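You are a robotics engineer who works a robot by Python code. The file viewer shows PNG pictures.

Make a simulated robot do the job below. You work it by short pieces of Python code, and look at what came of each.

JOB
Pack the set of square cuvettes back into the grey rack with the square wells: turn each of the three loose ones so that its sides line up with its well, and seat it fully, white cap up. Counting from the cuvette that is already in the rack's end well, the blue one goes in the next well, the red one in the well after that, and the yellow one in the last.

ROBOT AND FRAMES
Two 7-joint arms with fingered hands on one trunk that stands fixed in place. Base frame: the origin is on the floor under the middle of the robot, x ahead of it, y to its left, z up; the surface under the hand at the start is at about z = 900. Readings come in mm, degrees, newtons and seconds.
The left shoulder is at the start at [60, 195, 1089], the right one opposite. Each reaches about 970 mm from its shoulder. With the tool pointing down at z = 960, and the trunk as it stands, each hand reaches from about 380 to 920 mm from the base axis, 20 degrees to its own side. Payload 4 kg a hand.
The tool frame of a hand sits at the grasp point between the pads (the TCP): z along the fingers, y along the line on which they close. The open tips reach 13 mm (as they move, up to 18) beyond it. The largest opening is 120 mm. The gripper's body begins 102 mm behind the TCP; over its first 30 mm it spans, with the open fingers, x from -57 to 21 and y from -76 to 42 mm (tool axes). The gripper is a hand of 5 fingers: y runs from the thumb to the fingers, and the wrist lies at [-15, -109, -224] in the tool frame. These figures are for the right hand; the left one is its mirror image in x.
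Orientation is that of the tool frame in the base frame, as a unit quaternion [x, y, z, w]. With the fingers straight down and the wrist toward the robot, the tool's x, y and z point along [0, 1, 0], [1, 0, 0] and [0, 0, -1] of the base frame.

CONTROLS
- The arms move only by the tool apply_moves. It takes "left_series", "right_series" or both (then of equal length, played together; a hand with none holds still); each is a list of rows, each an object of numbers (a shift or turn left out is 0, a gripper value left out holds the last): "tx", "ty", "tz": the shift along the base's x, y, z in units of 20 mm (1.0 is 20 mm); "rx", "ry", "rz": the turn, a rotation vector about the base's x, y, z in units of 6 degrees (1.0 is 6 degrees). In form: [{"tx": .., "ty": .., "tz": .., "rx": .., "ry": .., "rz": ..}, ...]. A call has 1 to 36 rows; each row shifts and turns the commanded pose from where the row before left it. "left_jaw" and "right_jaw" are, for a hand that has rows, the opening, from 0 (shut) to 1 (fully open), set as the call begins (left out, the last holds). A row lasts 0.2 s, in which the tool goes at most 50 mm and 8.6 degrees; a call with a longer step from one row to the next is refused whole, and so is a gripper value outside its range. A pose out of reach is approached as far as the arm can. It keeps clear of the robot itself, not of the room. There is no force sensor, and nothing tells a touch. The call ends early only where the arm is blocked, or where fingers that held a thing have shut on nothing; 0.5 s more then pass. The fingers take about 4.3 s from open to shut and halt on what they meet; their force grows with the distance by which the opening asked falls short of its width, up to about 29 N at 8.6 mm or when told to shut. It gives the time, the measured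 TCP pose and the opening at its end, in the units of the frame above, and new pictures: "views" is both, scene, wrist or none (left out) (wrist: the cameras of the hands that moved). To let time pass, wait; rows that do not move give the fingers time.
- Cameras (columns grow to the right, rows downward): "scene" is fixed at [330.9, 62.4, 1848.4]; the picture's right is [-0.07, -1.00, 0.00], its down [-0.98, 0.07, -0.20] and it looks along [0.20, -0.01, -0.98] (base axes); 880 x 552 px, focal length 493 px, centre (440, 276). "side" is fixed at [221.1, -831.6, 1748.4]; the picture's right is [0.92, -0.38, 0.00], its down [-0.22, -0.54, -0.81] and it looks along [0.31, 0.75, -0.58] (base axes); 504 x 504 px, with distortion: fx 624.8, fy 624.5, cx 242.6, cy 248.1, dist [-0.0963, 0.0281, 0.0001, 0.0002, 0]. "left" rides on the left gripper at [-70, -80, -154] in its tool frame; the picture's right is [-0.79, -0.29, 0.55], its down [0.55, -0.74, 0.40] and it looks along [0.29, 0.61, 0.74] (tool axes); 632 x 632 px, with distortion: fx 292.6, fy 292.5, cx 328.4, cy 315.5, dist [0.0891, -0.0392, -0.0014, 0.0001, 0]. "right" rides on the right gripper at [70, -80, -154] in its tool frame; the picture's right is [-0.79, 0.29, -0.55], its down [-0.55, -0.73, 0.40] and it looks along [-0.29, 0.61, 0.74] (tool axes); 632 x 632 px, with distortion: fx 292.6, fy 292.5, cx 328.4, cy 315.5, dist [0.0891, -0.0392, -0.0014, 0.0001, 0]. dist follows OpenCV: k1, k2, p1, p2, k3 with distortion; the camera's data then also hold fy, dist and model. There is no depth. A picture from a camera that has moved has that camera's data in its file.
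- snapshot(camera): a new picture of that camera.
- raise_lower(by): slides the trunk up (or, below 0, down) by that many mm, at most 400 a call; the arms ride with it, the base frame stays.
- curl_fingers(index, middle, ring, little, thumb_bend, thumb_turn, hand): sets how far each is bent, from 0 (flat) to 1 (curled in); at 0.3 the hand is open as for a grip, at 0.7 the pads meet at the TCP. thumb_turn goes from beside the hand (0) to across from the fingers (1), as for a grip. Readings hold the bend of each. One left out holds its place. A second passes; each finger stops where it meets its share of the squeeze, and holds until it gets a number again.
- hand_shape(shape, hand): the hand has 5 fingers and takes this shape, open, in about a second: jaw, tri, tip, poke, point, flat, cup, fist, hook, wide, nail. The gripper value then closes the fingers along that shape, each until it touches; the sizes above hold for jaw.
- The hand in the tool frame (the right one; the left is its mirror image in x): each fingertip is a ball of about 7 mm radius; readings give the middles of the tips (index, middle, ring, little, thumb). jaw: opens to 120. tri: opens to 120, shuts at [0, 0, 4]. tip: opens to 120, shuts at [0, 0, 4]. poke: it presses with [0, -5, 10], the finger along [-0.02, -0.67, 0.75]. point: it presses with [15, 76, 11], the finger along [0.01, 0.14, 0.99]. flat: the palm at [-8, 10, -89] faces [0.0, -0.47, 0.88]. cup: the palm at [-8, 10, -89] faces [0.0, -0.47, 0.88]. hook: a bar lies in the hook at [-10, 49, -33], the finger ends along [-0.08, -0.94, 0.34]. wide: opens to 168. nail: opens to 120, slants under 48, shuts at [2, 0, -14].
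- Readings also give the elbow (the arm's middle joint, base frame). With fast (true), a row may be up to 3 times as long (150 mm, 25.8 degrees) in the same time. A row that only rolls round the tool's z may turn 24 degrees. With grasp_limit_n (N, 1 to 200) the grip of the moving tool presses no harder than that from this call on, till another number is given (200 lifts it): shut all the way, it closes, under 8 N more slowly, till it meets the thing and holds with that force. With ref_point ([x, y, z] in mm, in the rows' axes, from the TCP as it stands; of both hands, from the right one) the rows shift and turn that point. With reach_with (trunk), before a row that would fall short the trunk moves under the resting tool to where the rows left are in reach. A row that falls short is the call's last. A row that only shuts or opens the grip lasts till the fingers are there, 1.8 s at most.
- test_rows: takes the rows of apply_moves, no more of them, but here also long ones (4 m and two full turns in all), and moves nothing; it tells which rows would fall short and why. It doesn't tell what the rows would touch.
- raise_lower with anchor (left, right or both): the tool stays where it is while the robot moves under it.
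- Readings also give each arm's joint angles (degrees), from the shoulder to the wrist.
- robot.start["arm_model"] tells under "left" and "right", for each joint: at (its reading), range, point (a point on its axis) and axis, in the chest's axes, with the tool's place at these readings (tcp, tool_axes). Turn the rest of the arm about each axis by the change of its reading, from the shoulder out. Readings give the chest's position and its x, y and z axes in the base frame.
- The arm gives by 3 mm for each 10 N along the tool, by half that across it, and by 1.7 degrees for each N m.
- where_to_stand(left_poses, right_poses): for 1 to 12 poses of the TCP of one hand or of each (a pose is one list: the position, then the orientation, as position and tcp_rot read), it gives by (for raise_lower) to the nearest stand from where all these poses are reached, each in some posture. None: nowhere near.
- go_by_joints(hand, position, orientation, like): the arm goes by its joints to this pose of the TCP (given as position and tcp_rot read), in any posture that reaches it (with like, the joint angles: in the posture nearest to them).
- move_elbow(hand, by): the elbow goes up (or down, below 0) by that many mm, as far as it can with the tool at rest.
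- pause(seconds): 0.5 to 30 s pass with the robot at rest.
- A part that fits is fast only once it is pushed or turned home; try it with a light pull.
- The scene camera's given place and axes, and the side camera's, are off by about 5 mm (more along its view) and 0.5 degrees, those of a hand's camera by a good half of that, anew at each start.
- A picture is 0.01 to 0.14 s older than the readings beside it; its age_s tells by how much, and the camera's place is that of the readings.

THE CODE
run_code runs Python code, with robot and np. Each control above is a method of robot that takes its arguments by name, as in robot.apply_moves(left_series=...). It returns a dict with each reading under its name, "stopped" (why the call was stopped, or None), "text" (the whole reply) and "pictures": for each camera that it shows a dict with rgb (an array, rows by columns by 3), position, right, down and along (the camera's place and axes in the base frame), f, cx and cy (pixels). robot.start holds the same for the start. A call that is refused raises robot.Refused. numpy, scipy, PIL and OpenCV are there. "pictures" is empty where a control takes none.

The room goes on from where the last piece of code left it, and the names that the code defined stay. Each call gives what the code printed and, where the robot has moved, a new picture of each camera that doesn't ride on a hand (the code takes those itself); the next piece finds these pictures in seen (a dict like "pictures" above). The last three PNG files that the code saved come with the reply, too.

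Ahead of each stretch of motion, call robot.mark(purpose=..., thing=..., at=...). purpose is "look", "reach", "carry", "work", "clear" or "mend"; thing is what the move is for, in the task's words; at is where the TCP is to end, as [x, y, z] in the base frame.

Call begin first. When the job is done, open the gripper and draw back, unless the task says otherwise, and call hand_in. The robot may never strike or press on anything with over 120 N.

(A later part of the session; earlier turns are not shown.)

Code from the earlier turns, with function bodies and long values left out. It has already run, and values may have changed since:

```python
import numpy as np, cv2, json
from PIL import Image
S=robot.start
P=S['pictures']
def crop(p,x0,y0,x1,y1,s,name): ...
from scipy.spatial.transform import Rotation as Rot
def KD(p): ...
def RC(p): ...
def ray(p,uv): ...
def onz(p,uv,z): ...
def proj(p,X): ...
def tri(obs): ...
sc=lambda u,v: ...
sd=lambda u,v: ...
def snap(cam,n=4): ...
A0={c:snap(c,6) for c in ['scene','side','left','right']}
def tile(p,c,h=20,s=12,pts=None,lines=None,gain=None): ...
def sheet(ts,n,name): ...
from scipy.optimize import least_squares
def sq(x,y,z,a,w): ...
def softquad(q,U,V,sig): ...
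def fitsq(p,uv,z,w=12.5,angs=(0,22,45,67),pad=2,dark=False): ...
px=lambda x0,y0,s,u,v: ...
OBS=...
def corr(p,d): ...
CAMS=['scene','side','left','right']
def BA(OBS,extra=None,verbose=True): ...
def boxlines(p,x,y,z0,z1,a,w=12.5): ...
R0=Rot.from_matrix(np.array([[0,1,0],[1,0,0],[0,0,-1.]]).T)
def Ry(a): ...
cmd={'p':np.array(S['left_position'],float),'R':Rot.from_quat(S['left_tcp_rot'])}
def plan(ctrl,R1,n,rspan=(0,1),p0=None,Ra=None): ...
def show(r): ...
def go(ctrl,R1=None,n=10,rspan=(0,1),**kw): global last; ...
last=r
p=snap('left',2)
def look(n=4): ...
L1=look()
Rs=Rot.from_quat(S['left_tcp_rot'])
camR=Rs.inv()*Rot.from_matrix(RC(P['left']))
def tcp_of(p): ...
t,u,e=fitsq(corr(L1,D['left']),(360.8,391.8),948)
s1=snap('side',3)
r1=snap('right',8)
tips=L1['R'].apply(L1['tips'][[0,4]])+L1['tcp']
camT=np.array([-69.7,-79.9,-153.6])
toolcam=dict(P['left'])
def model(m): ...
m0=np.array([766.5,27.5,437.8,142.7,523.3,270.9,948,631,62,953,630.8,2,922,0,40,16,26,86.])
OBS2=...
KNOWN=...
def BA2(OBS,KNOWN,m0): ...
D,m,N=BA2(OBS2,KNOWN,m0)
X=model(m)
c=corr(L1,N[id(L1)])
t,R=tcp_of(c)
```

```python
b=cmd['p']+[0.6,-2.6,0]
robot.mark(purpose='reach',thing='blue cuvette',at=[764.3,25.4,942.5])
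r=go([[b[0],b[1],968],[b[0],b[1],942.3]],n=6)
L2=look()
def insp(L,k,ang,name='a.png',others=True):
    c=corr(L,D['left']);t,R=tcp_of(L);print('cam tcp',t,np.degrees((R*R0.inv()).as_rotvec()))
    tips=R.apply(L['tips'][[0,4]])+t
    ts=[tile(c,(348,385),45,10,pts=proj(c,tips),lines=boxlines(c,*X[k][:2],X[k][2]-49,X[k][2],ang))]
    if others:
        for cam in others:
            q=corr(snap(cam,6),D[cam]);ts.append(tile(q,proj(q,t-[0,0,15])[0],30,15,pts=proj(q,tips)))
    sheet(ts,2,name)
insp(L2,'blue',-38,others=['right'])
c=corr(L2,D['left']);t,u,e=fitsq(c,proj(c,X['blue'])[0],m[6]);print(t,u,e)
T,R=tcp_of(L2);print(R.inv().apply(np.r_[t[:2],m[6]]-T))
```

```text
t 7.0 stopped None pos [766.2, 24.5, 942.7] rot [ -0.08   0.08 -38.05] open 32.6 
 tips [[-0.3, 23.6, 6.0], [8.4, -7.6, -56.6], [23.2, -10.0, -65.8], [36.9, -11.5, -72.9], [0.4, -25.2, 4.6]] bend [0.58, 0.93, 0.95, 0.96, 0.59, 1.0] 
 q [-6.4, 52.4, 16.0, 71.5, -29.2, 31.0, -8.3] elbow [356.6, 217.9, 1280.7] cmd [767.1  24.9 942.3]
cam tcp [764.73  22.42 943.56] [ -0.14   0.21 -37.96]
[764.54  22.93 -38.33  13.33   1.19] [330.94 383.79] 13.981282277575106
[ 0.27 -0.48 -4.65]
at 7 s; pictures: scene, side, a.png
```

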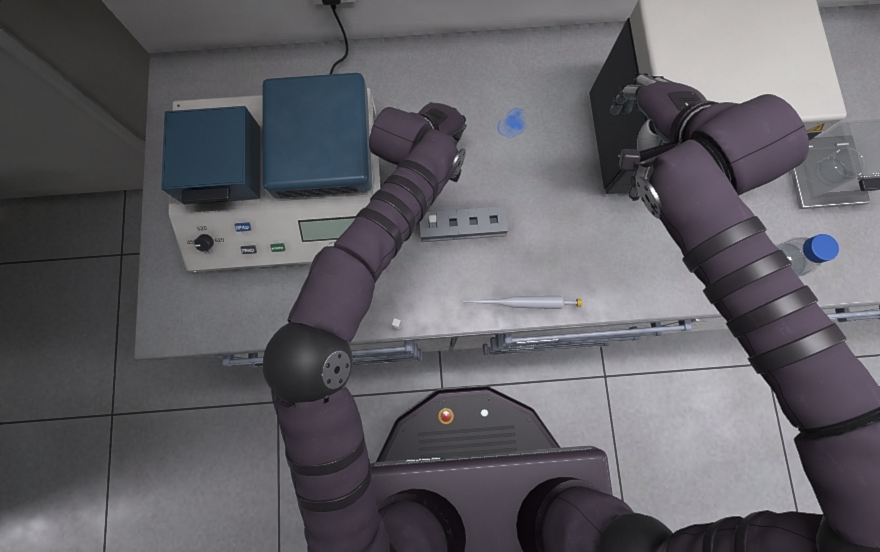

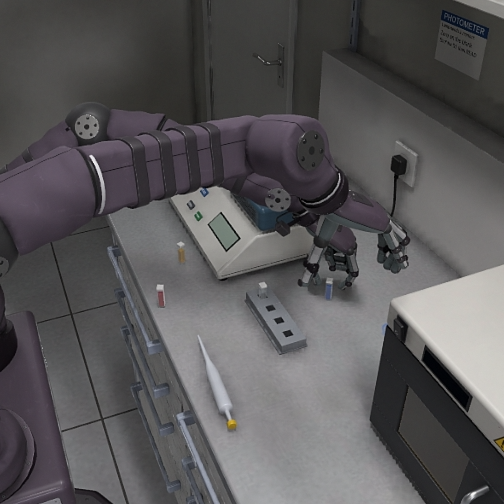

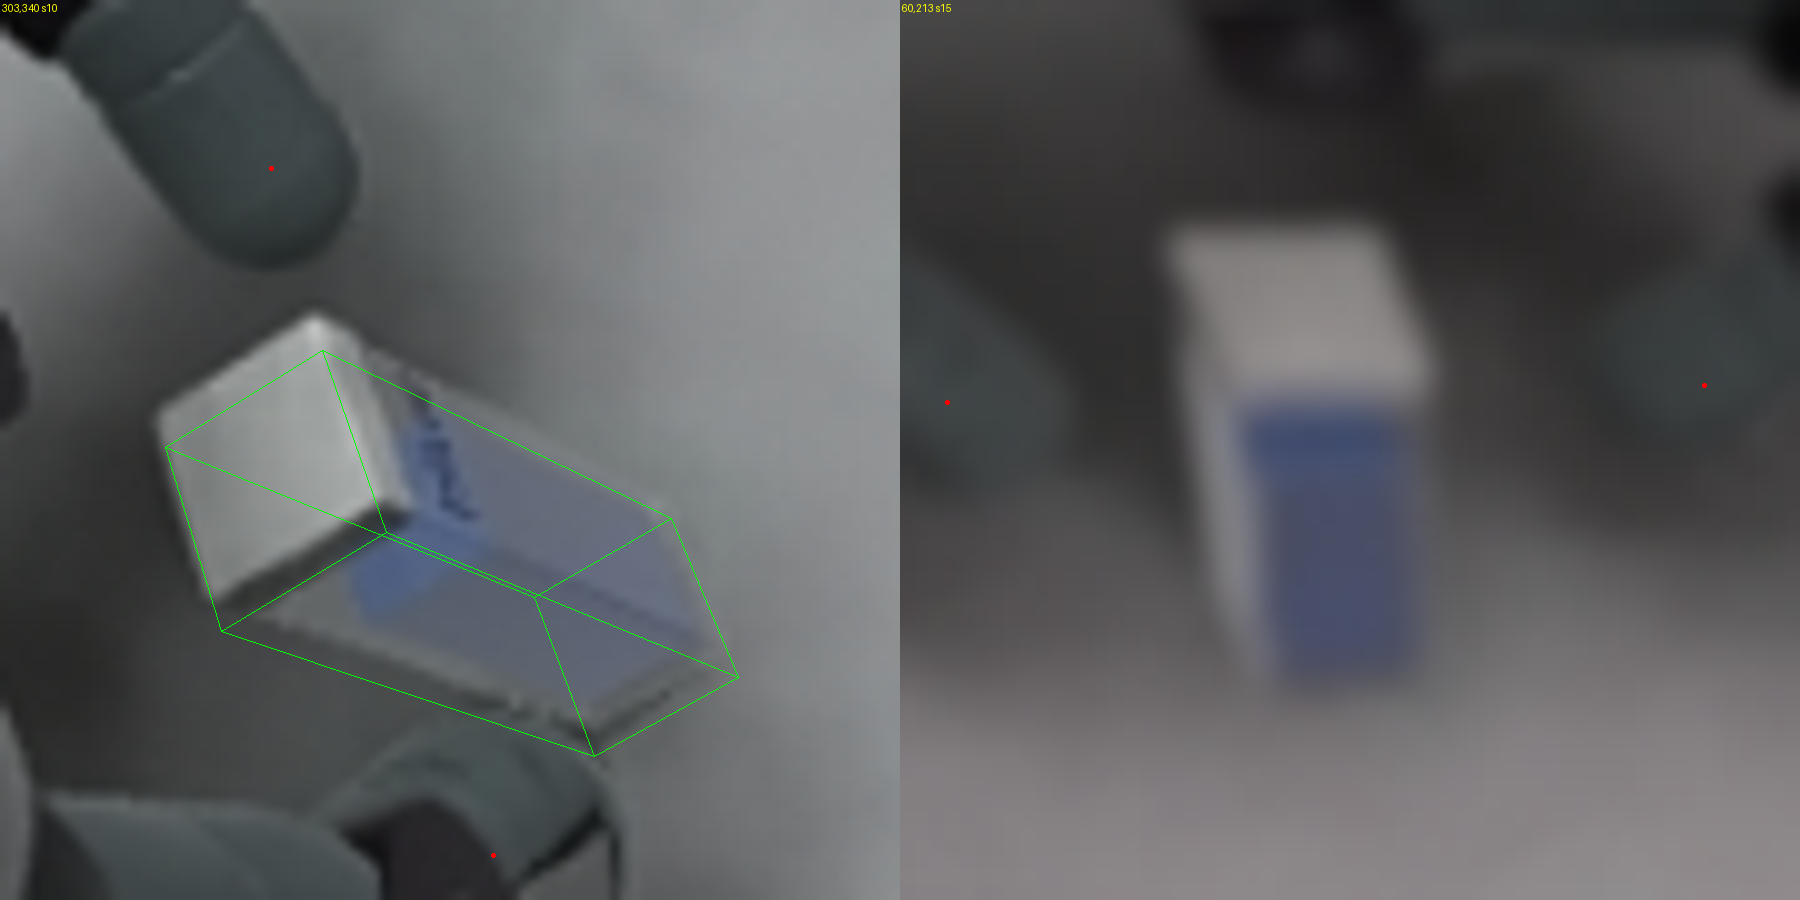

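```python
r=robot.apply_moves(left_series=[{}],left_jaw=0,grasp_limit_n=7);last=r;show(r)
L3=look();insp(L3,'blue',-38,others=['right'])
```

```text
t 8.8 stopped None pos [766.5, 24.7, 942.8] rot [ -0.08   0.08 -38.05] open 5.8 
 tips [[0.5, 9.7, 3.7], [7.7, -7.2, -64.4], [24.3, -9.3, -74.4], [37.7, -9.2, -80.8], [0.1, -13.5, 4.1]] bend [0.68, 0.98, 1.0, 1.0, 0.66, 1.0] 
 q [-6.4, 52.4, 16.0, 71.5, -29.2, 31.0, -8.3] elbow [354.1, 217.9, 1281.3] cmd [767.1  24.9 942.3]
cam tcp [765.08  22.66 943.59] [ -0.13   0.2  -37.96]
at 9 s; pictures: scene, side, a.png
```

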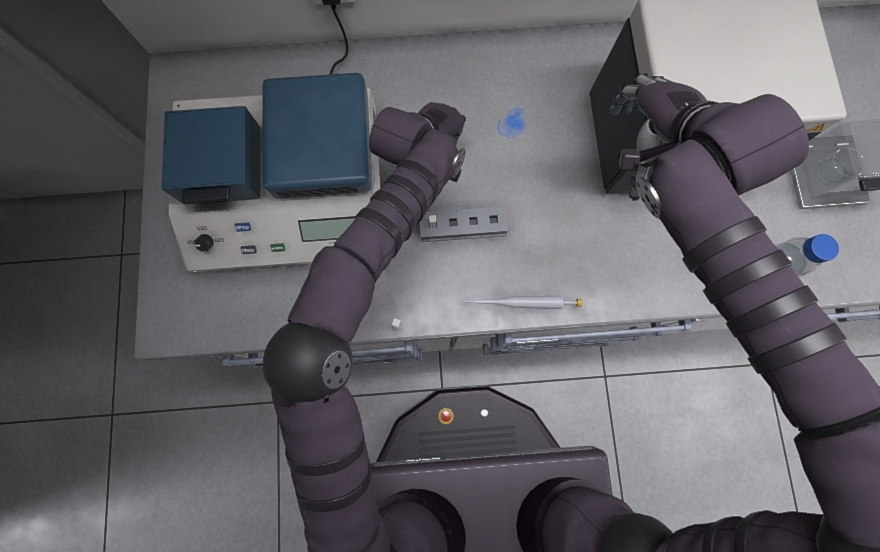

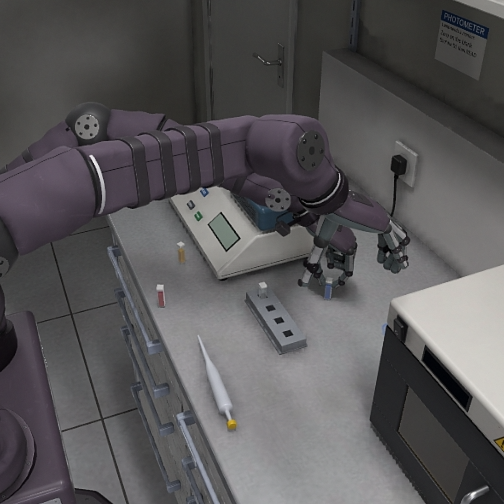

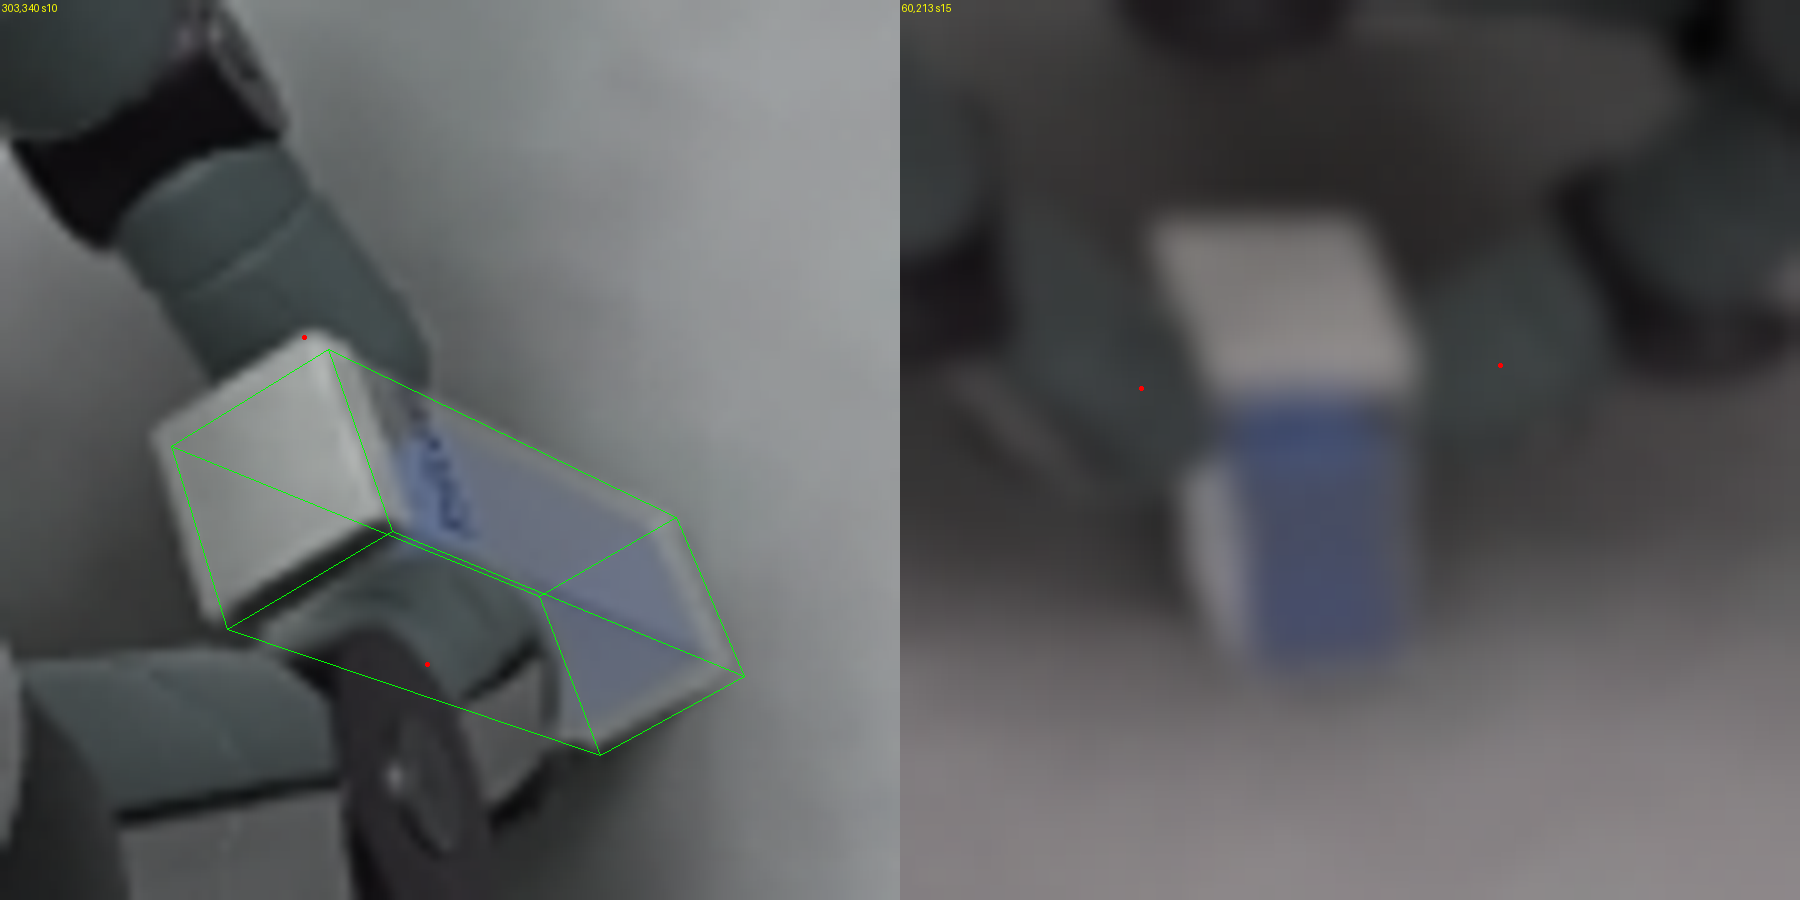

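```python
robot.mark(purpose='carry',thing='blue cuvette',at=[630.5,20.7,948])
p0=cmd['p'].copy()
r=go([[p0[0],p0[1],1010],[632,20.5,1025],[632,20.5,974]],Ry(0),15,(.15,.9))
L4=look()
def inspw(L,k,name='a.png'):
    c=corr(L,D['left']);t,R=tcp_of(L);print('cam tcp',t,np.degrees((R*R0.inv()).as_rotvec()))
    W=np.array([X[k+s] for s in ['FL','FR','NR','NL']])
    tile(c,(355,385),50,14,pts=proj(c,W)).save(name)
    ts=[];out={}
    for cam in ['right','side']:
        q=corr(snap(cam,6),D[cam]);out[cam]=q;ts.append(tile(q,proj(q,X[k]+[0,0,25])[0],40 if cam=='right' else 25,10 if cam=='right' else 16,pts=proj(q,W)))
    sheet(ts,2,'b.png');return out
O4=inspw(L4,'w1')
Image.fromarray(L4['rgb']).resize((1264,1264),Image.BICUBIC).save('c.png')
```

```text
t 12.5 stopped None pos [630.9, 19.9, 974.2] rot [0.24 0.08 0.  ] open 5.1 
 tips [[0.5, 9.7, 3.7], [8.1, -6.4, -70.2], [24.9, -5.7, -79.1], [37.8, -7.2, -84.0], [0.1, -13.5, 4.1]] bend [0.68, 1.0, 1.0, 1.0, 0.67, 1.0] 
 q [-58.9, 41.3, -40.8, 110.6, -37.3, 13.1, 59.8] elbow [209.6, 89.0, 1391.3] cmd [632.   20.5 974. ]
cam tcp [630.05  18.86 974.46] [-0.05  0.13 -0.08]
at 12 s; pictures: scene, side, a.png, b.png, c.png
```

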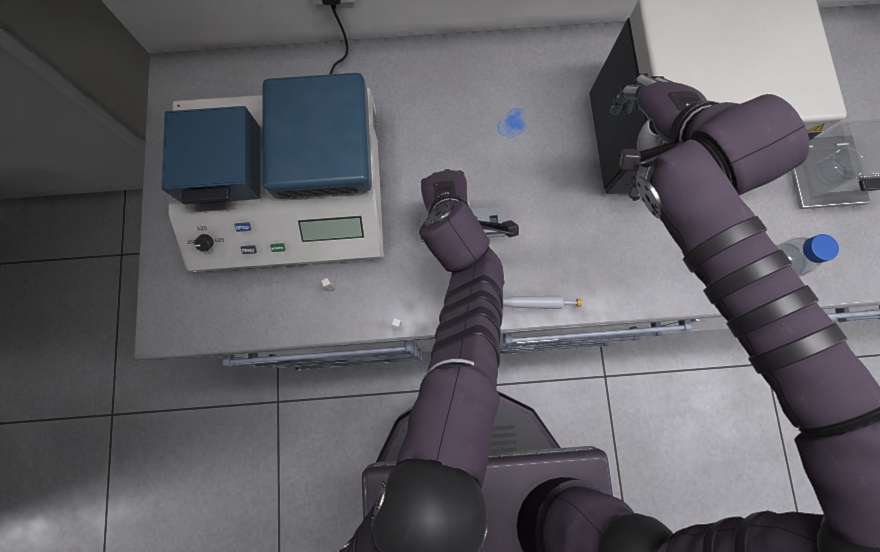

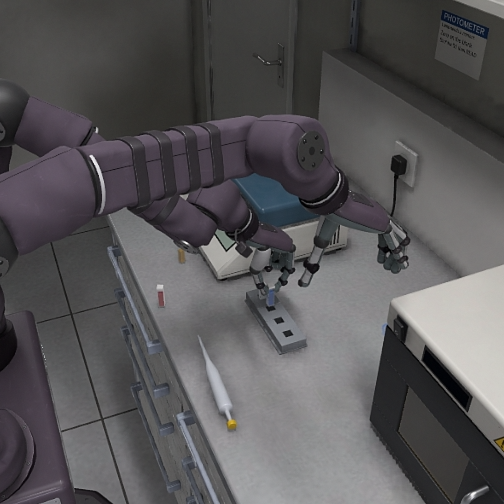

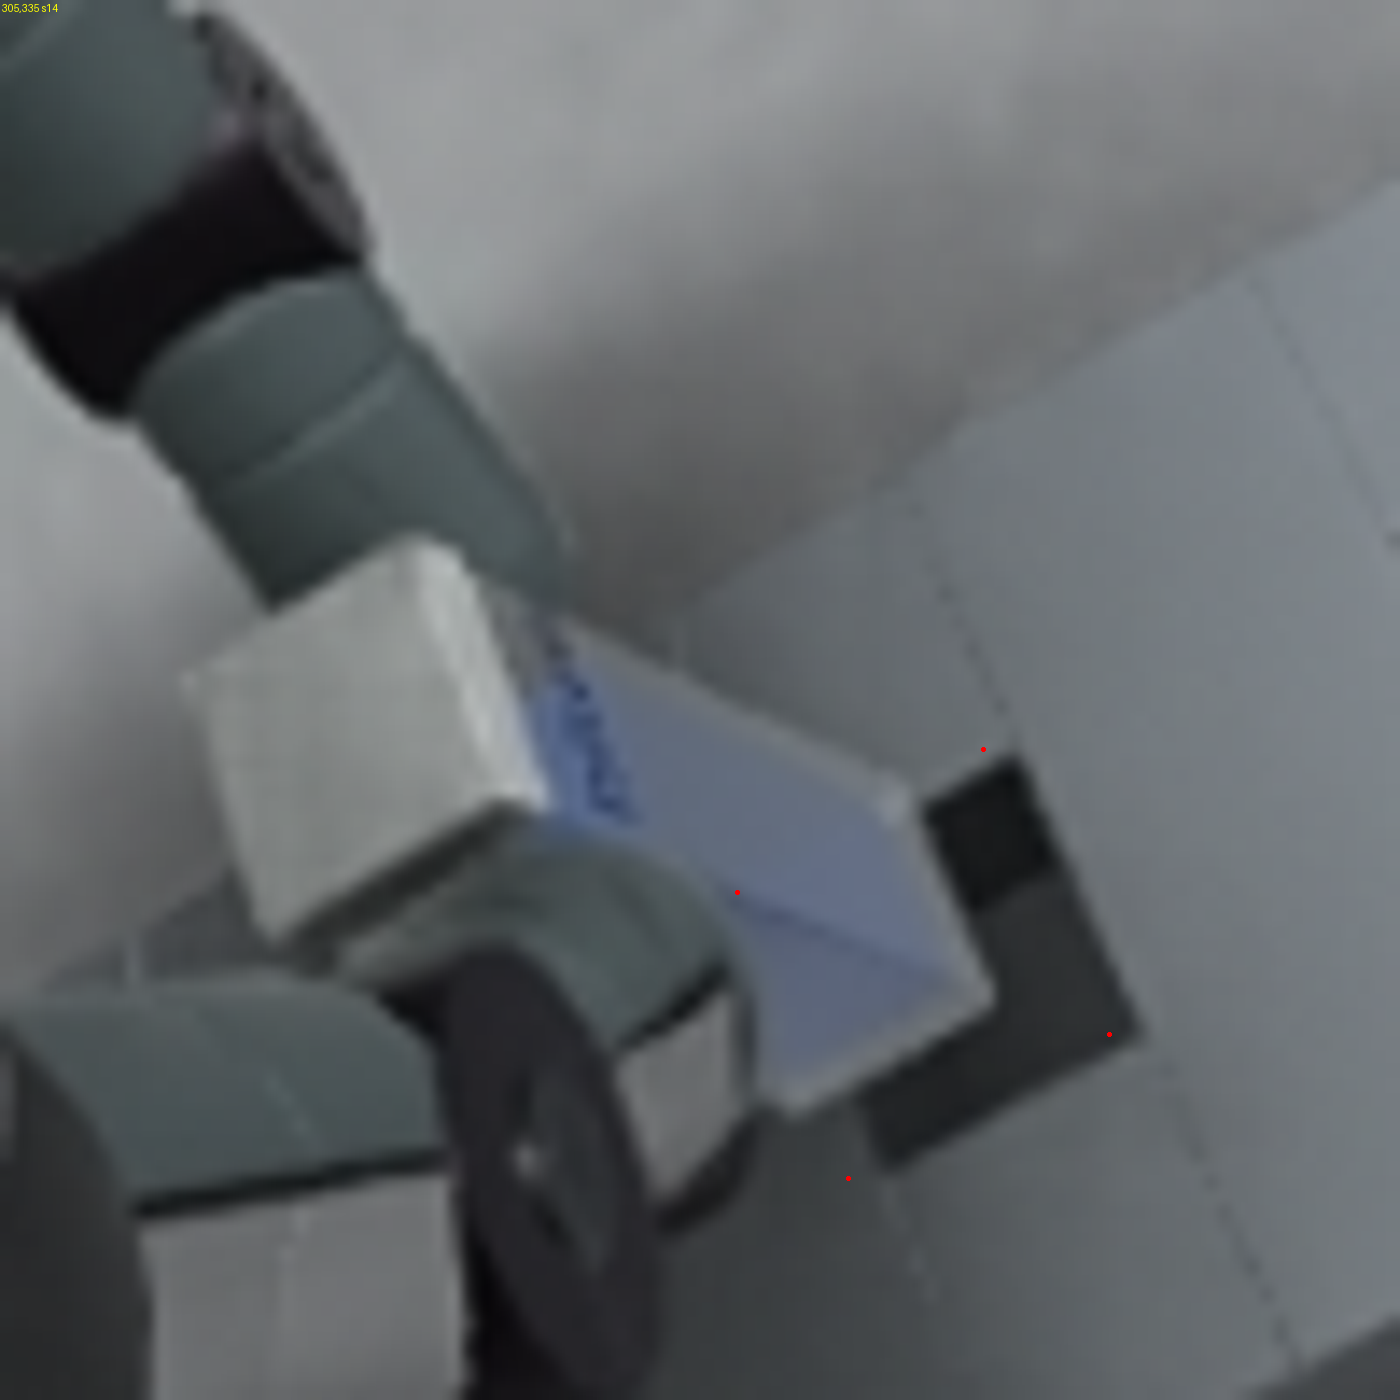

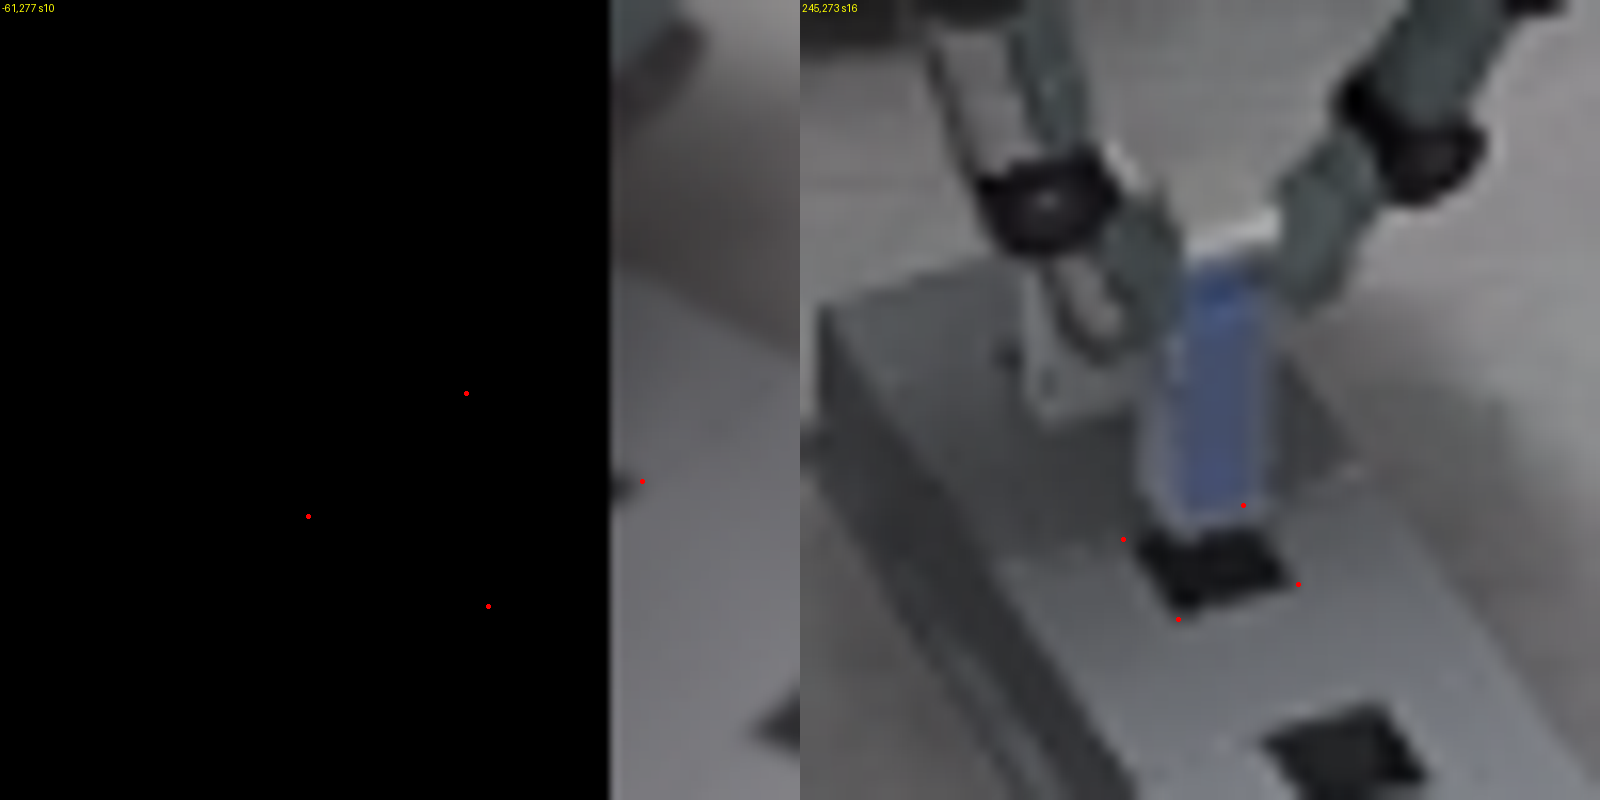

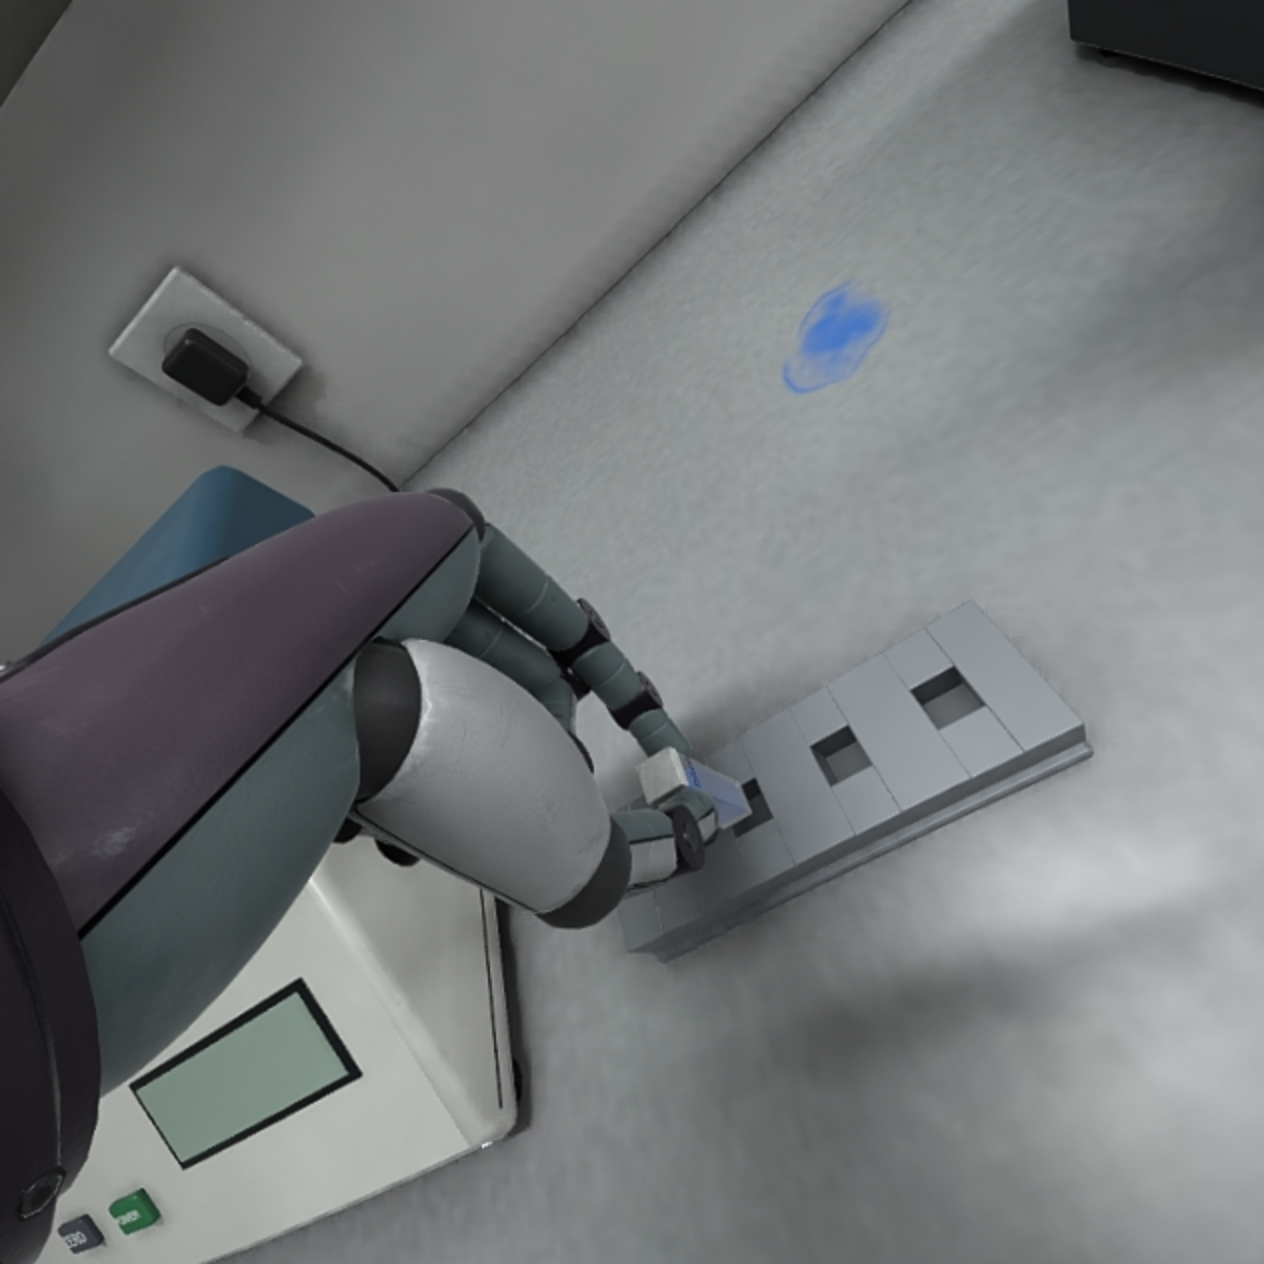

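```python
SG=dict(FL=(1,1),FR=(1,-1),NL=(-1,1),NR=(-1,-1))
def align(L,top,bot,well,ztop=-6.5,H=49):
    c=corr(L,D['left']);T,R=tcp_of(L);f=lambda q:np.array(px(305,335,14,*q))
    def pts(t):
        Rm=Rot.from_rotvec(np.radians(t[3:6]))
        return [t[:3]+Rm.apply([SG[k][0]*t[6]/2,SG[k][1]*t[6]/2,0]) for k in top]+[t[:3]+Rm.apply([SG[k][0]*t[7]/2,SG[k][1]*t[7]/2,-H]) for k in bot]
    uv=np.array([f(q) for q in list(top.values())+list(bot.values())])
    s=least_squares(lambda t:np.r_[(proj(c,pts(t))-uv).ravel()/.4,(t[2]-(T[2]-ztop))/.3,(t[6:8]-12.5)/.4],np.r_[T+[0,0,6],0,0,0,12.5,12.5])
    t=s.x;B=t[:3]+Rot.from_rotvec(np.radians(t[3:6])).apply([0,0,-H]);print('top',t[:3],'rot',t[3:6],'w',t[6:],'bottom',B,'cost',s.cost)
    W={k:onz(c,f(q),m[12]) for k,q in well.items()};print(W);wc=(W['FR']+W['NL'])/2;print('well',wc,'shift',wc-B);return wc-B
d=align(L4,dict(FL=(178,677),FR=(408,532),NR=(500,797),NL=(265,943)),dict(FR=(903,780),NR=(1000,1000),NL=(795,1118)),dict(FR=(1020,752),NR=(1142,1036),NL=(887,1175)))
c=corr(L4,D['left'])
for k,uv in [('w2',(420,377)),('w3',(473.5,348))]:print(fitsq(c,uv,m[12],16,angs=(0,),dark=100))
```

```text
top [627.63  20.48 980.98] rot [-0.02  0.09  0.46] w [12.87 12.58] bottom [627.56  20.46 931.98] cost 0.9969861434672244
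{'FR': array([635.86,  10.62, 922.66]), 'NR': array([619.61,  10.87, 922.66]), 'NL': array([619.62,  26.88, 922.66])}
well [627.74  18.75 922.66] shift [ 0.18 -1.72 -9.32]
(array([627.78, -21.09,  -0.12,  16.85,   0.28]), array([419.22, 377.19]), np.float64(3.0872925597082284))
(array([627.74, -61.28,   0.05,  16.75,   0.32]), array([472.69, 348.15]), np.float64(2.5266203564460126))
at 12 s; pictures: none, as the robot has not moved
```

```python
b=cmd['p']+[0.1,-1.6,0]
r=go([[b[0],b[1],973],[b[0],b[1],970],[b[0],b[1],946]],n=8)
L5=look();O5=inspw(L5,'w1')
```

```text
t 14.5 stopped None pos [632.1, 20.8, 949.2] rot [0.24 0.08 0.  ] open 7.2 
 tips [[0.5, 9.7, 3.7], [7.7, -5.1, -70.5], [24.9, -5.7, -79.1], [37.8, -7.2, -84.0], [1.1, -13.2, 2.4]] bend [0.68, 1.0, 1.0, 1.0, 0.66, 1.0] 
 q [-59.3, 45.3, -42.6, 111.5, -36.4, 8.6, 61.1] elbow [220.2, 65.9, 1380.4] cmd [632.1  18.9 946. ]
cam tcp [631.74  19.98 948.03] [-0.08  0.12 -0.14]
at 14 s; pictures: scene, side, a.png, b.png
```

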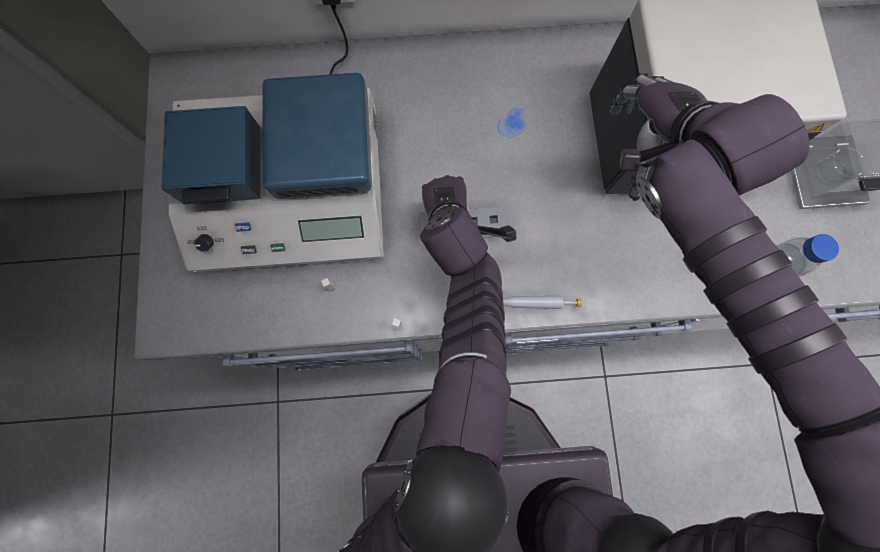

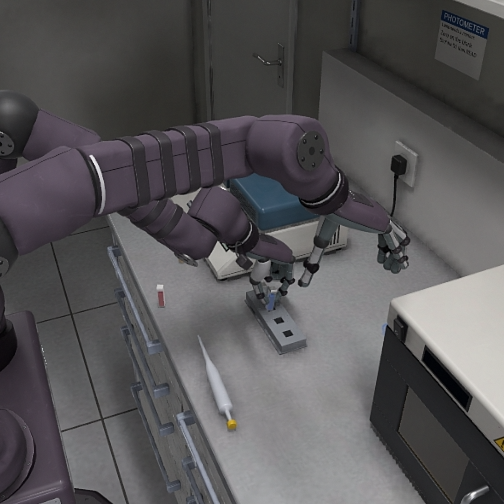

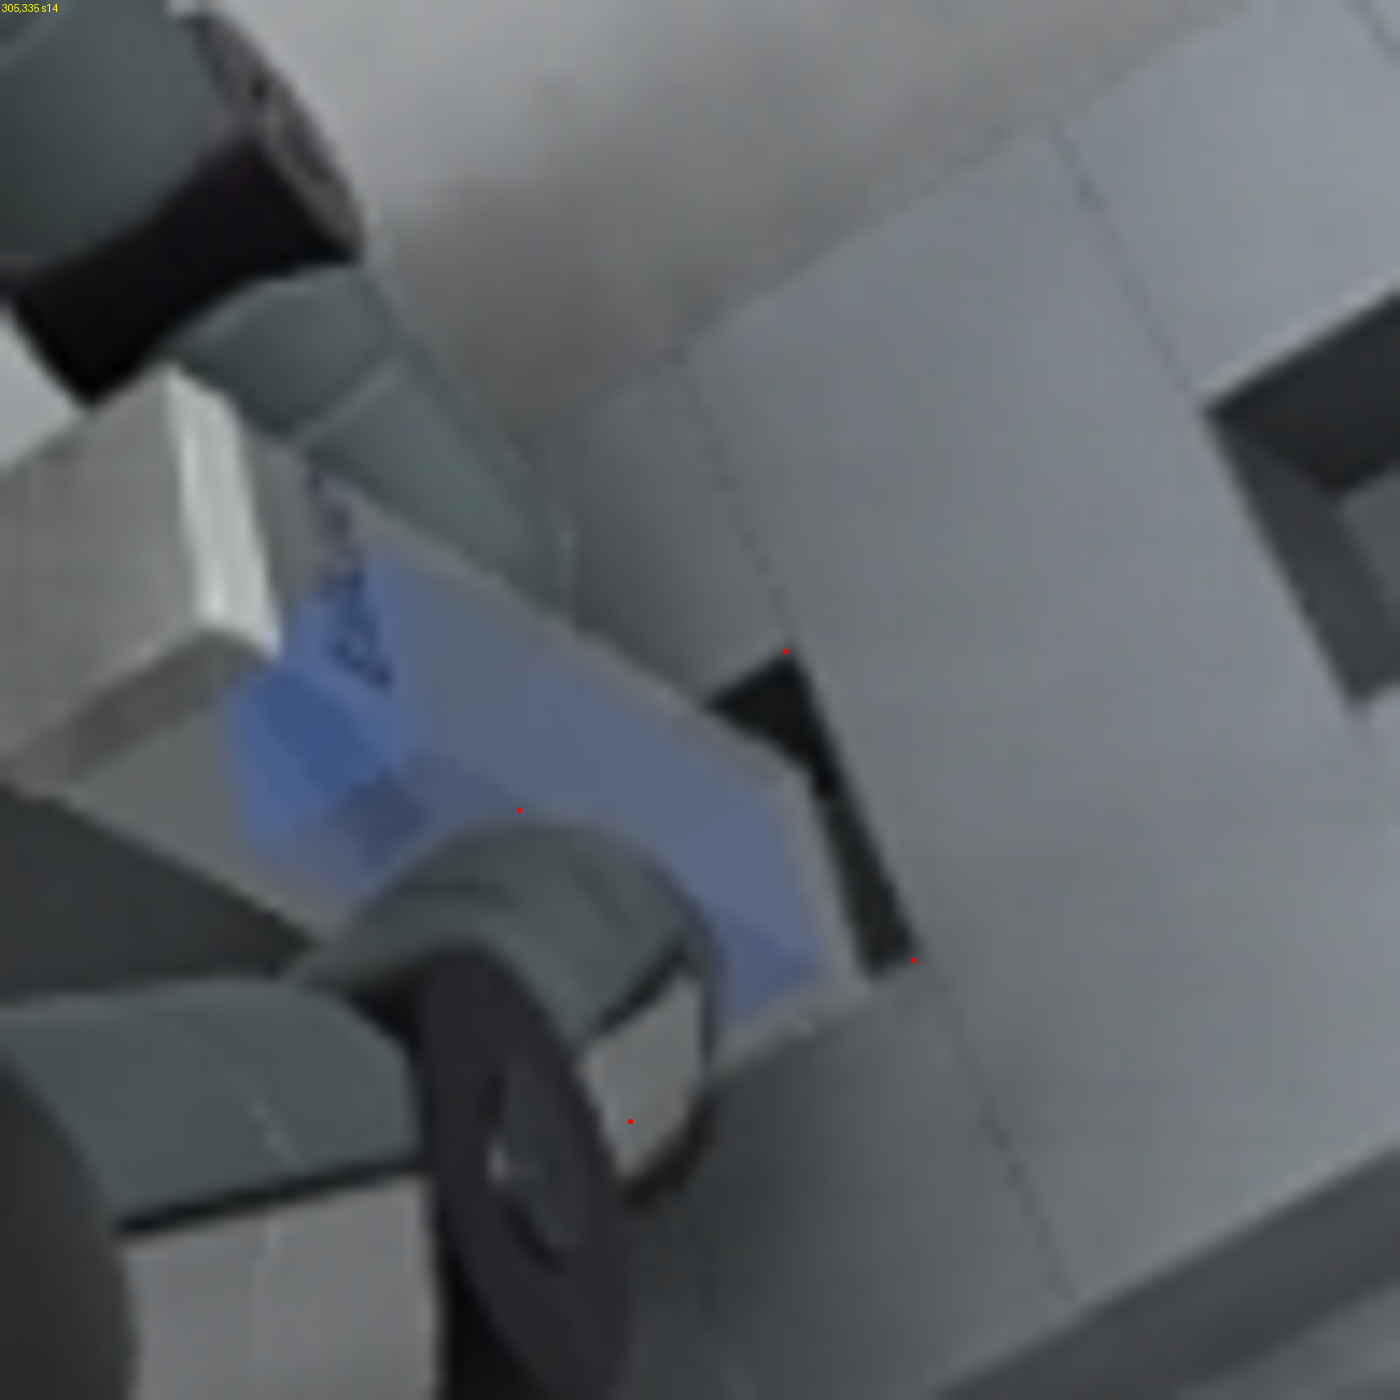

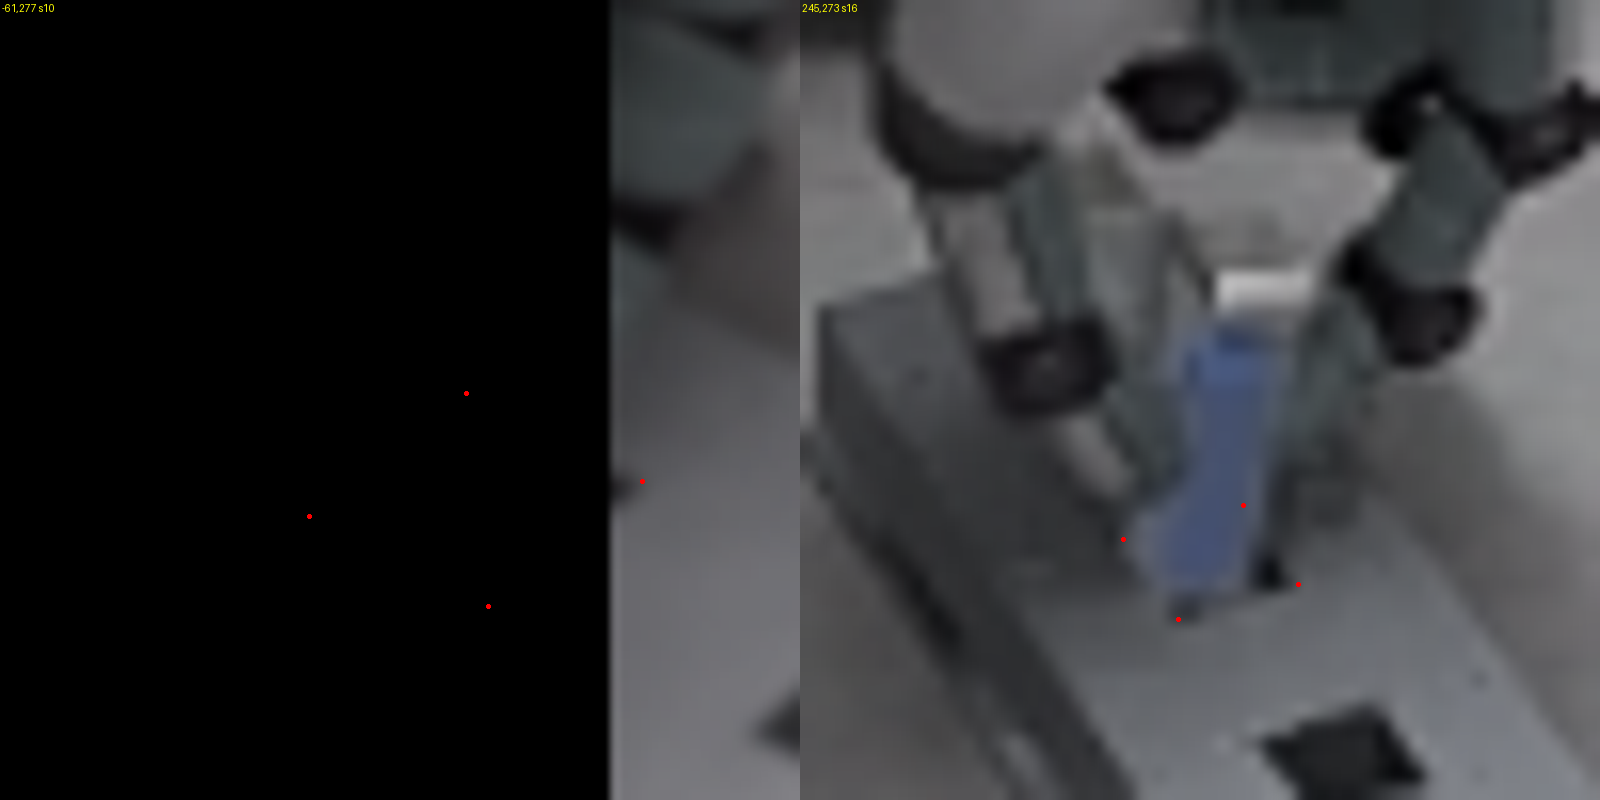

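```python
L5=look(8);c=corr(L5,D['left'])
tile(c,(336,385),42,16,gain=.8).save('a.png')
for k,uv in [('w2',proj(c,X['w2'])[0]),('w3',proj(c,X['w3'])[0])]:print(fitsq(c,uv,m[12],16,angs=(0,),dark=100))
print(last['text'])
Image.fromarray(L5['rgb']).resize((1264,1264),Image.BICUBIC).save('c.png')
```

```text
(array([628.77, -19.77,   0.16,  16.81,   0.26]), array([406.09, 368.04]), np.float64(4.371615231782899))
(array([628.75, -59.96,   0.06,  16.7 ,   0.3 ]), array([464.35, 335.13]), np.float64(2.1212313782454184))
clock: 14.5
left_position: [632.1, 20.8, 949.2]
left_tcp_rot: [0.707, 0.707, 0.001, -0.002]
left_opening: 7.2
left_shape: tip
left_bend: [0.68, 1.0, 1.0, 1.0, 0.66, 1.0]
left_fingertips: [[0.5, 9.7, 3.7], [7.7, -5.1, -70.5], [24.9, -5.7, -79.1], [37.8, -7.2, -84.0], [1.1, -13.2, 2.4]]
left_joint angles: [-59.3, 45.3, -42.6, 111.5, -36.4, 8.6, 61.1]
left_elbow: [220.2, 65.9, 1380.4]
right_position: [631.3, -224.1, 1192.8]
right_tcp_rot: [0.706, 0.708, 0.001, -0.002]
right_opening: 120.0
right_shape: jaw
right_bend: [0.3, 0.3, 0.3, 0.3, 0.3, 0.97]
right_fingertips: [[6.4, 66.9, 5.2], [-11.5, 67.0, 4.9], [-27.2, 68.1, -0.3], [-43.3, 68.0, -18.1], [-0.1, -66.8, 1.7]]
right_joint angles: [-17.2, 10.7, -2.1, 93.4, -34.4, 47.3, 25.6]
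right_elbow: [156.5, -285.4, 1417.6]
left joints allow a turn about the tool's z of: [170.0, -140.0]
trunk travel left (down, up): [-511.0, 79.0]
chest position: [3.2, -1.6, 1088.2]
chest axes: [[1.0, 0.0, -0.0018], [0.0, 1.0, 0.0007], [0.0018, -0.0007, 1.0]]
at 14 s; pictures: a.png, c.png
```

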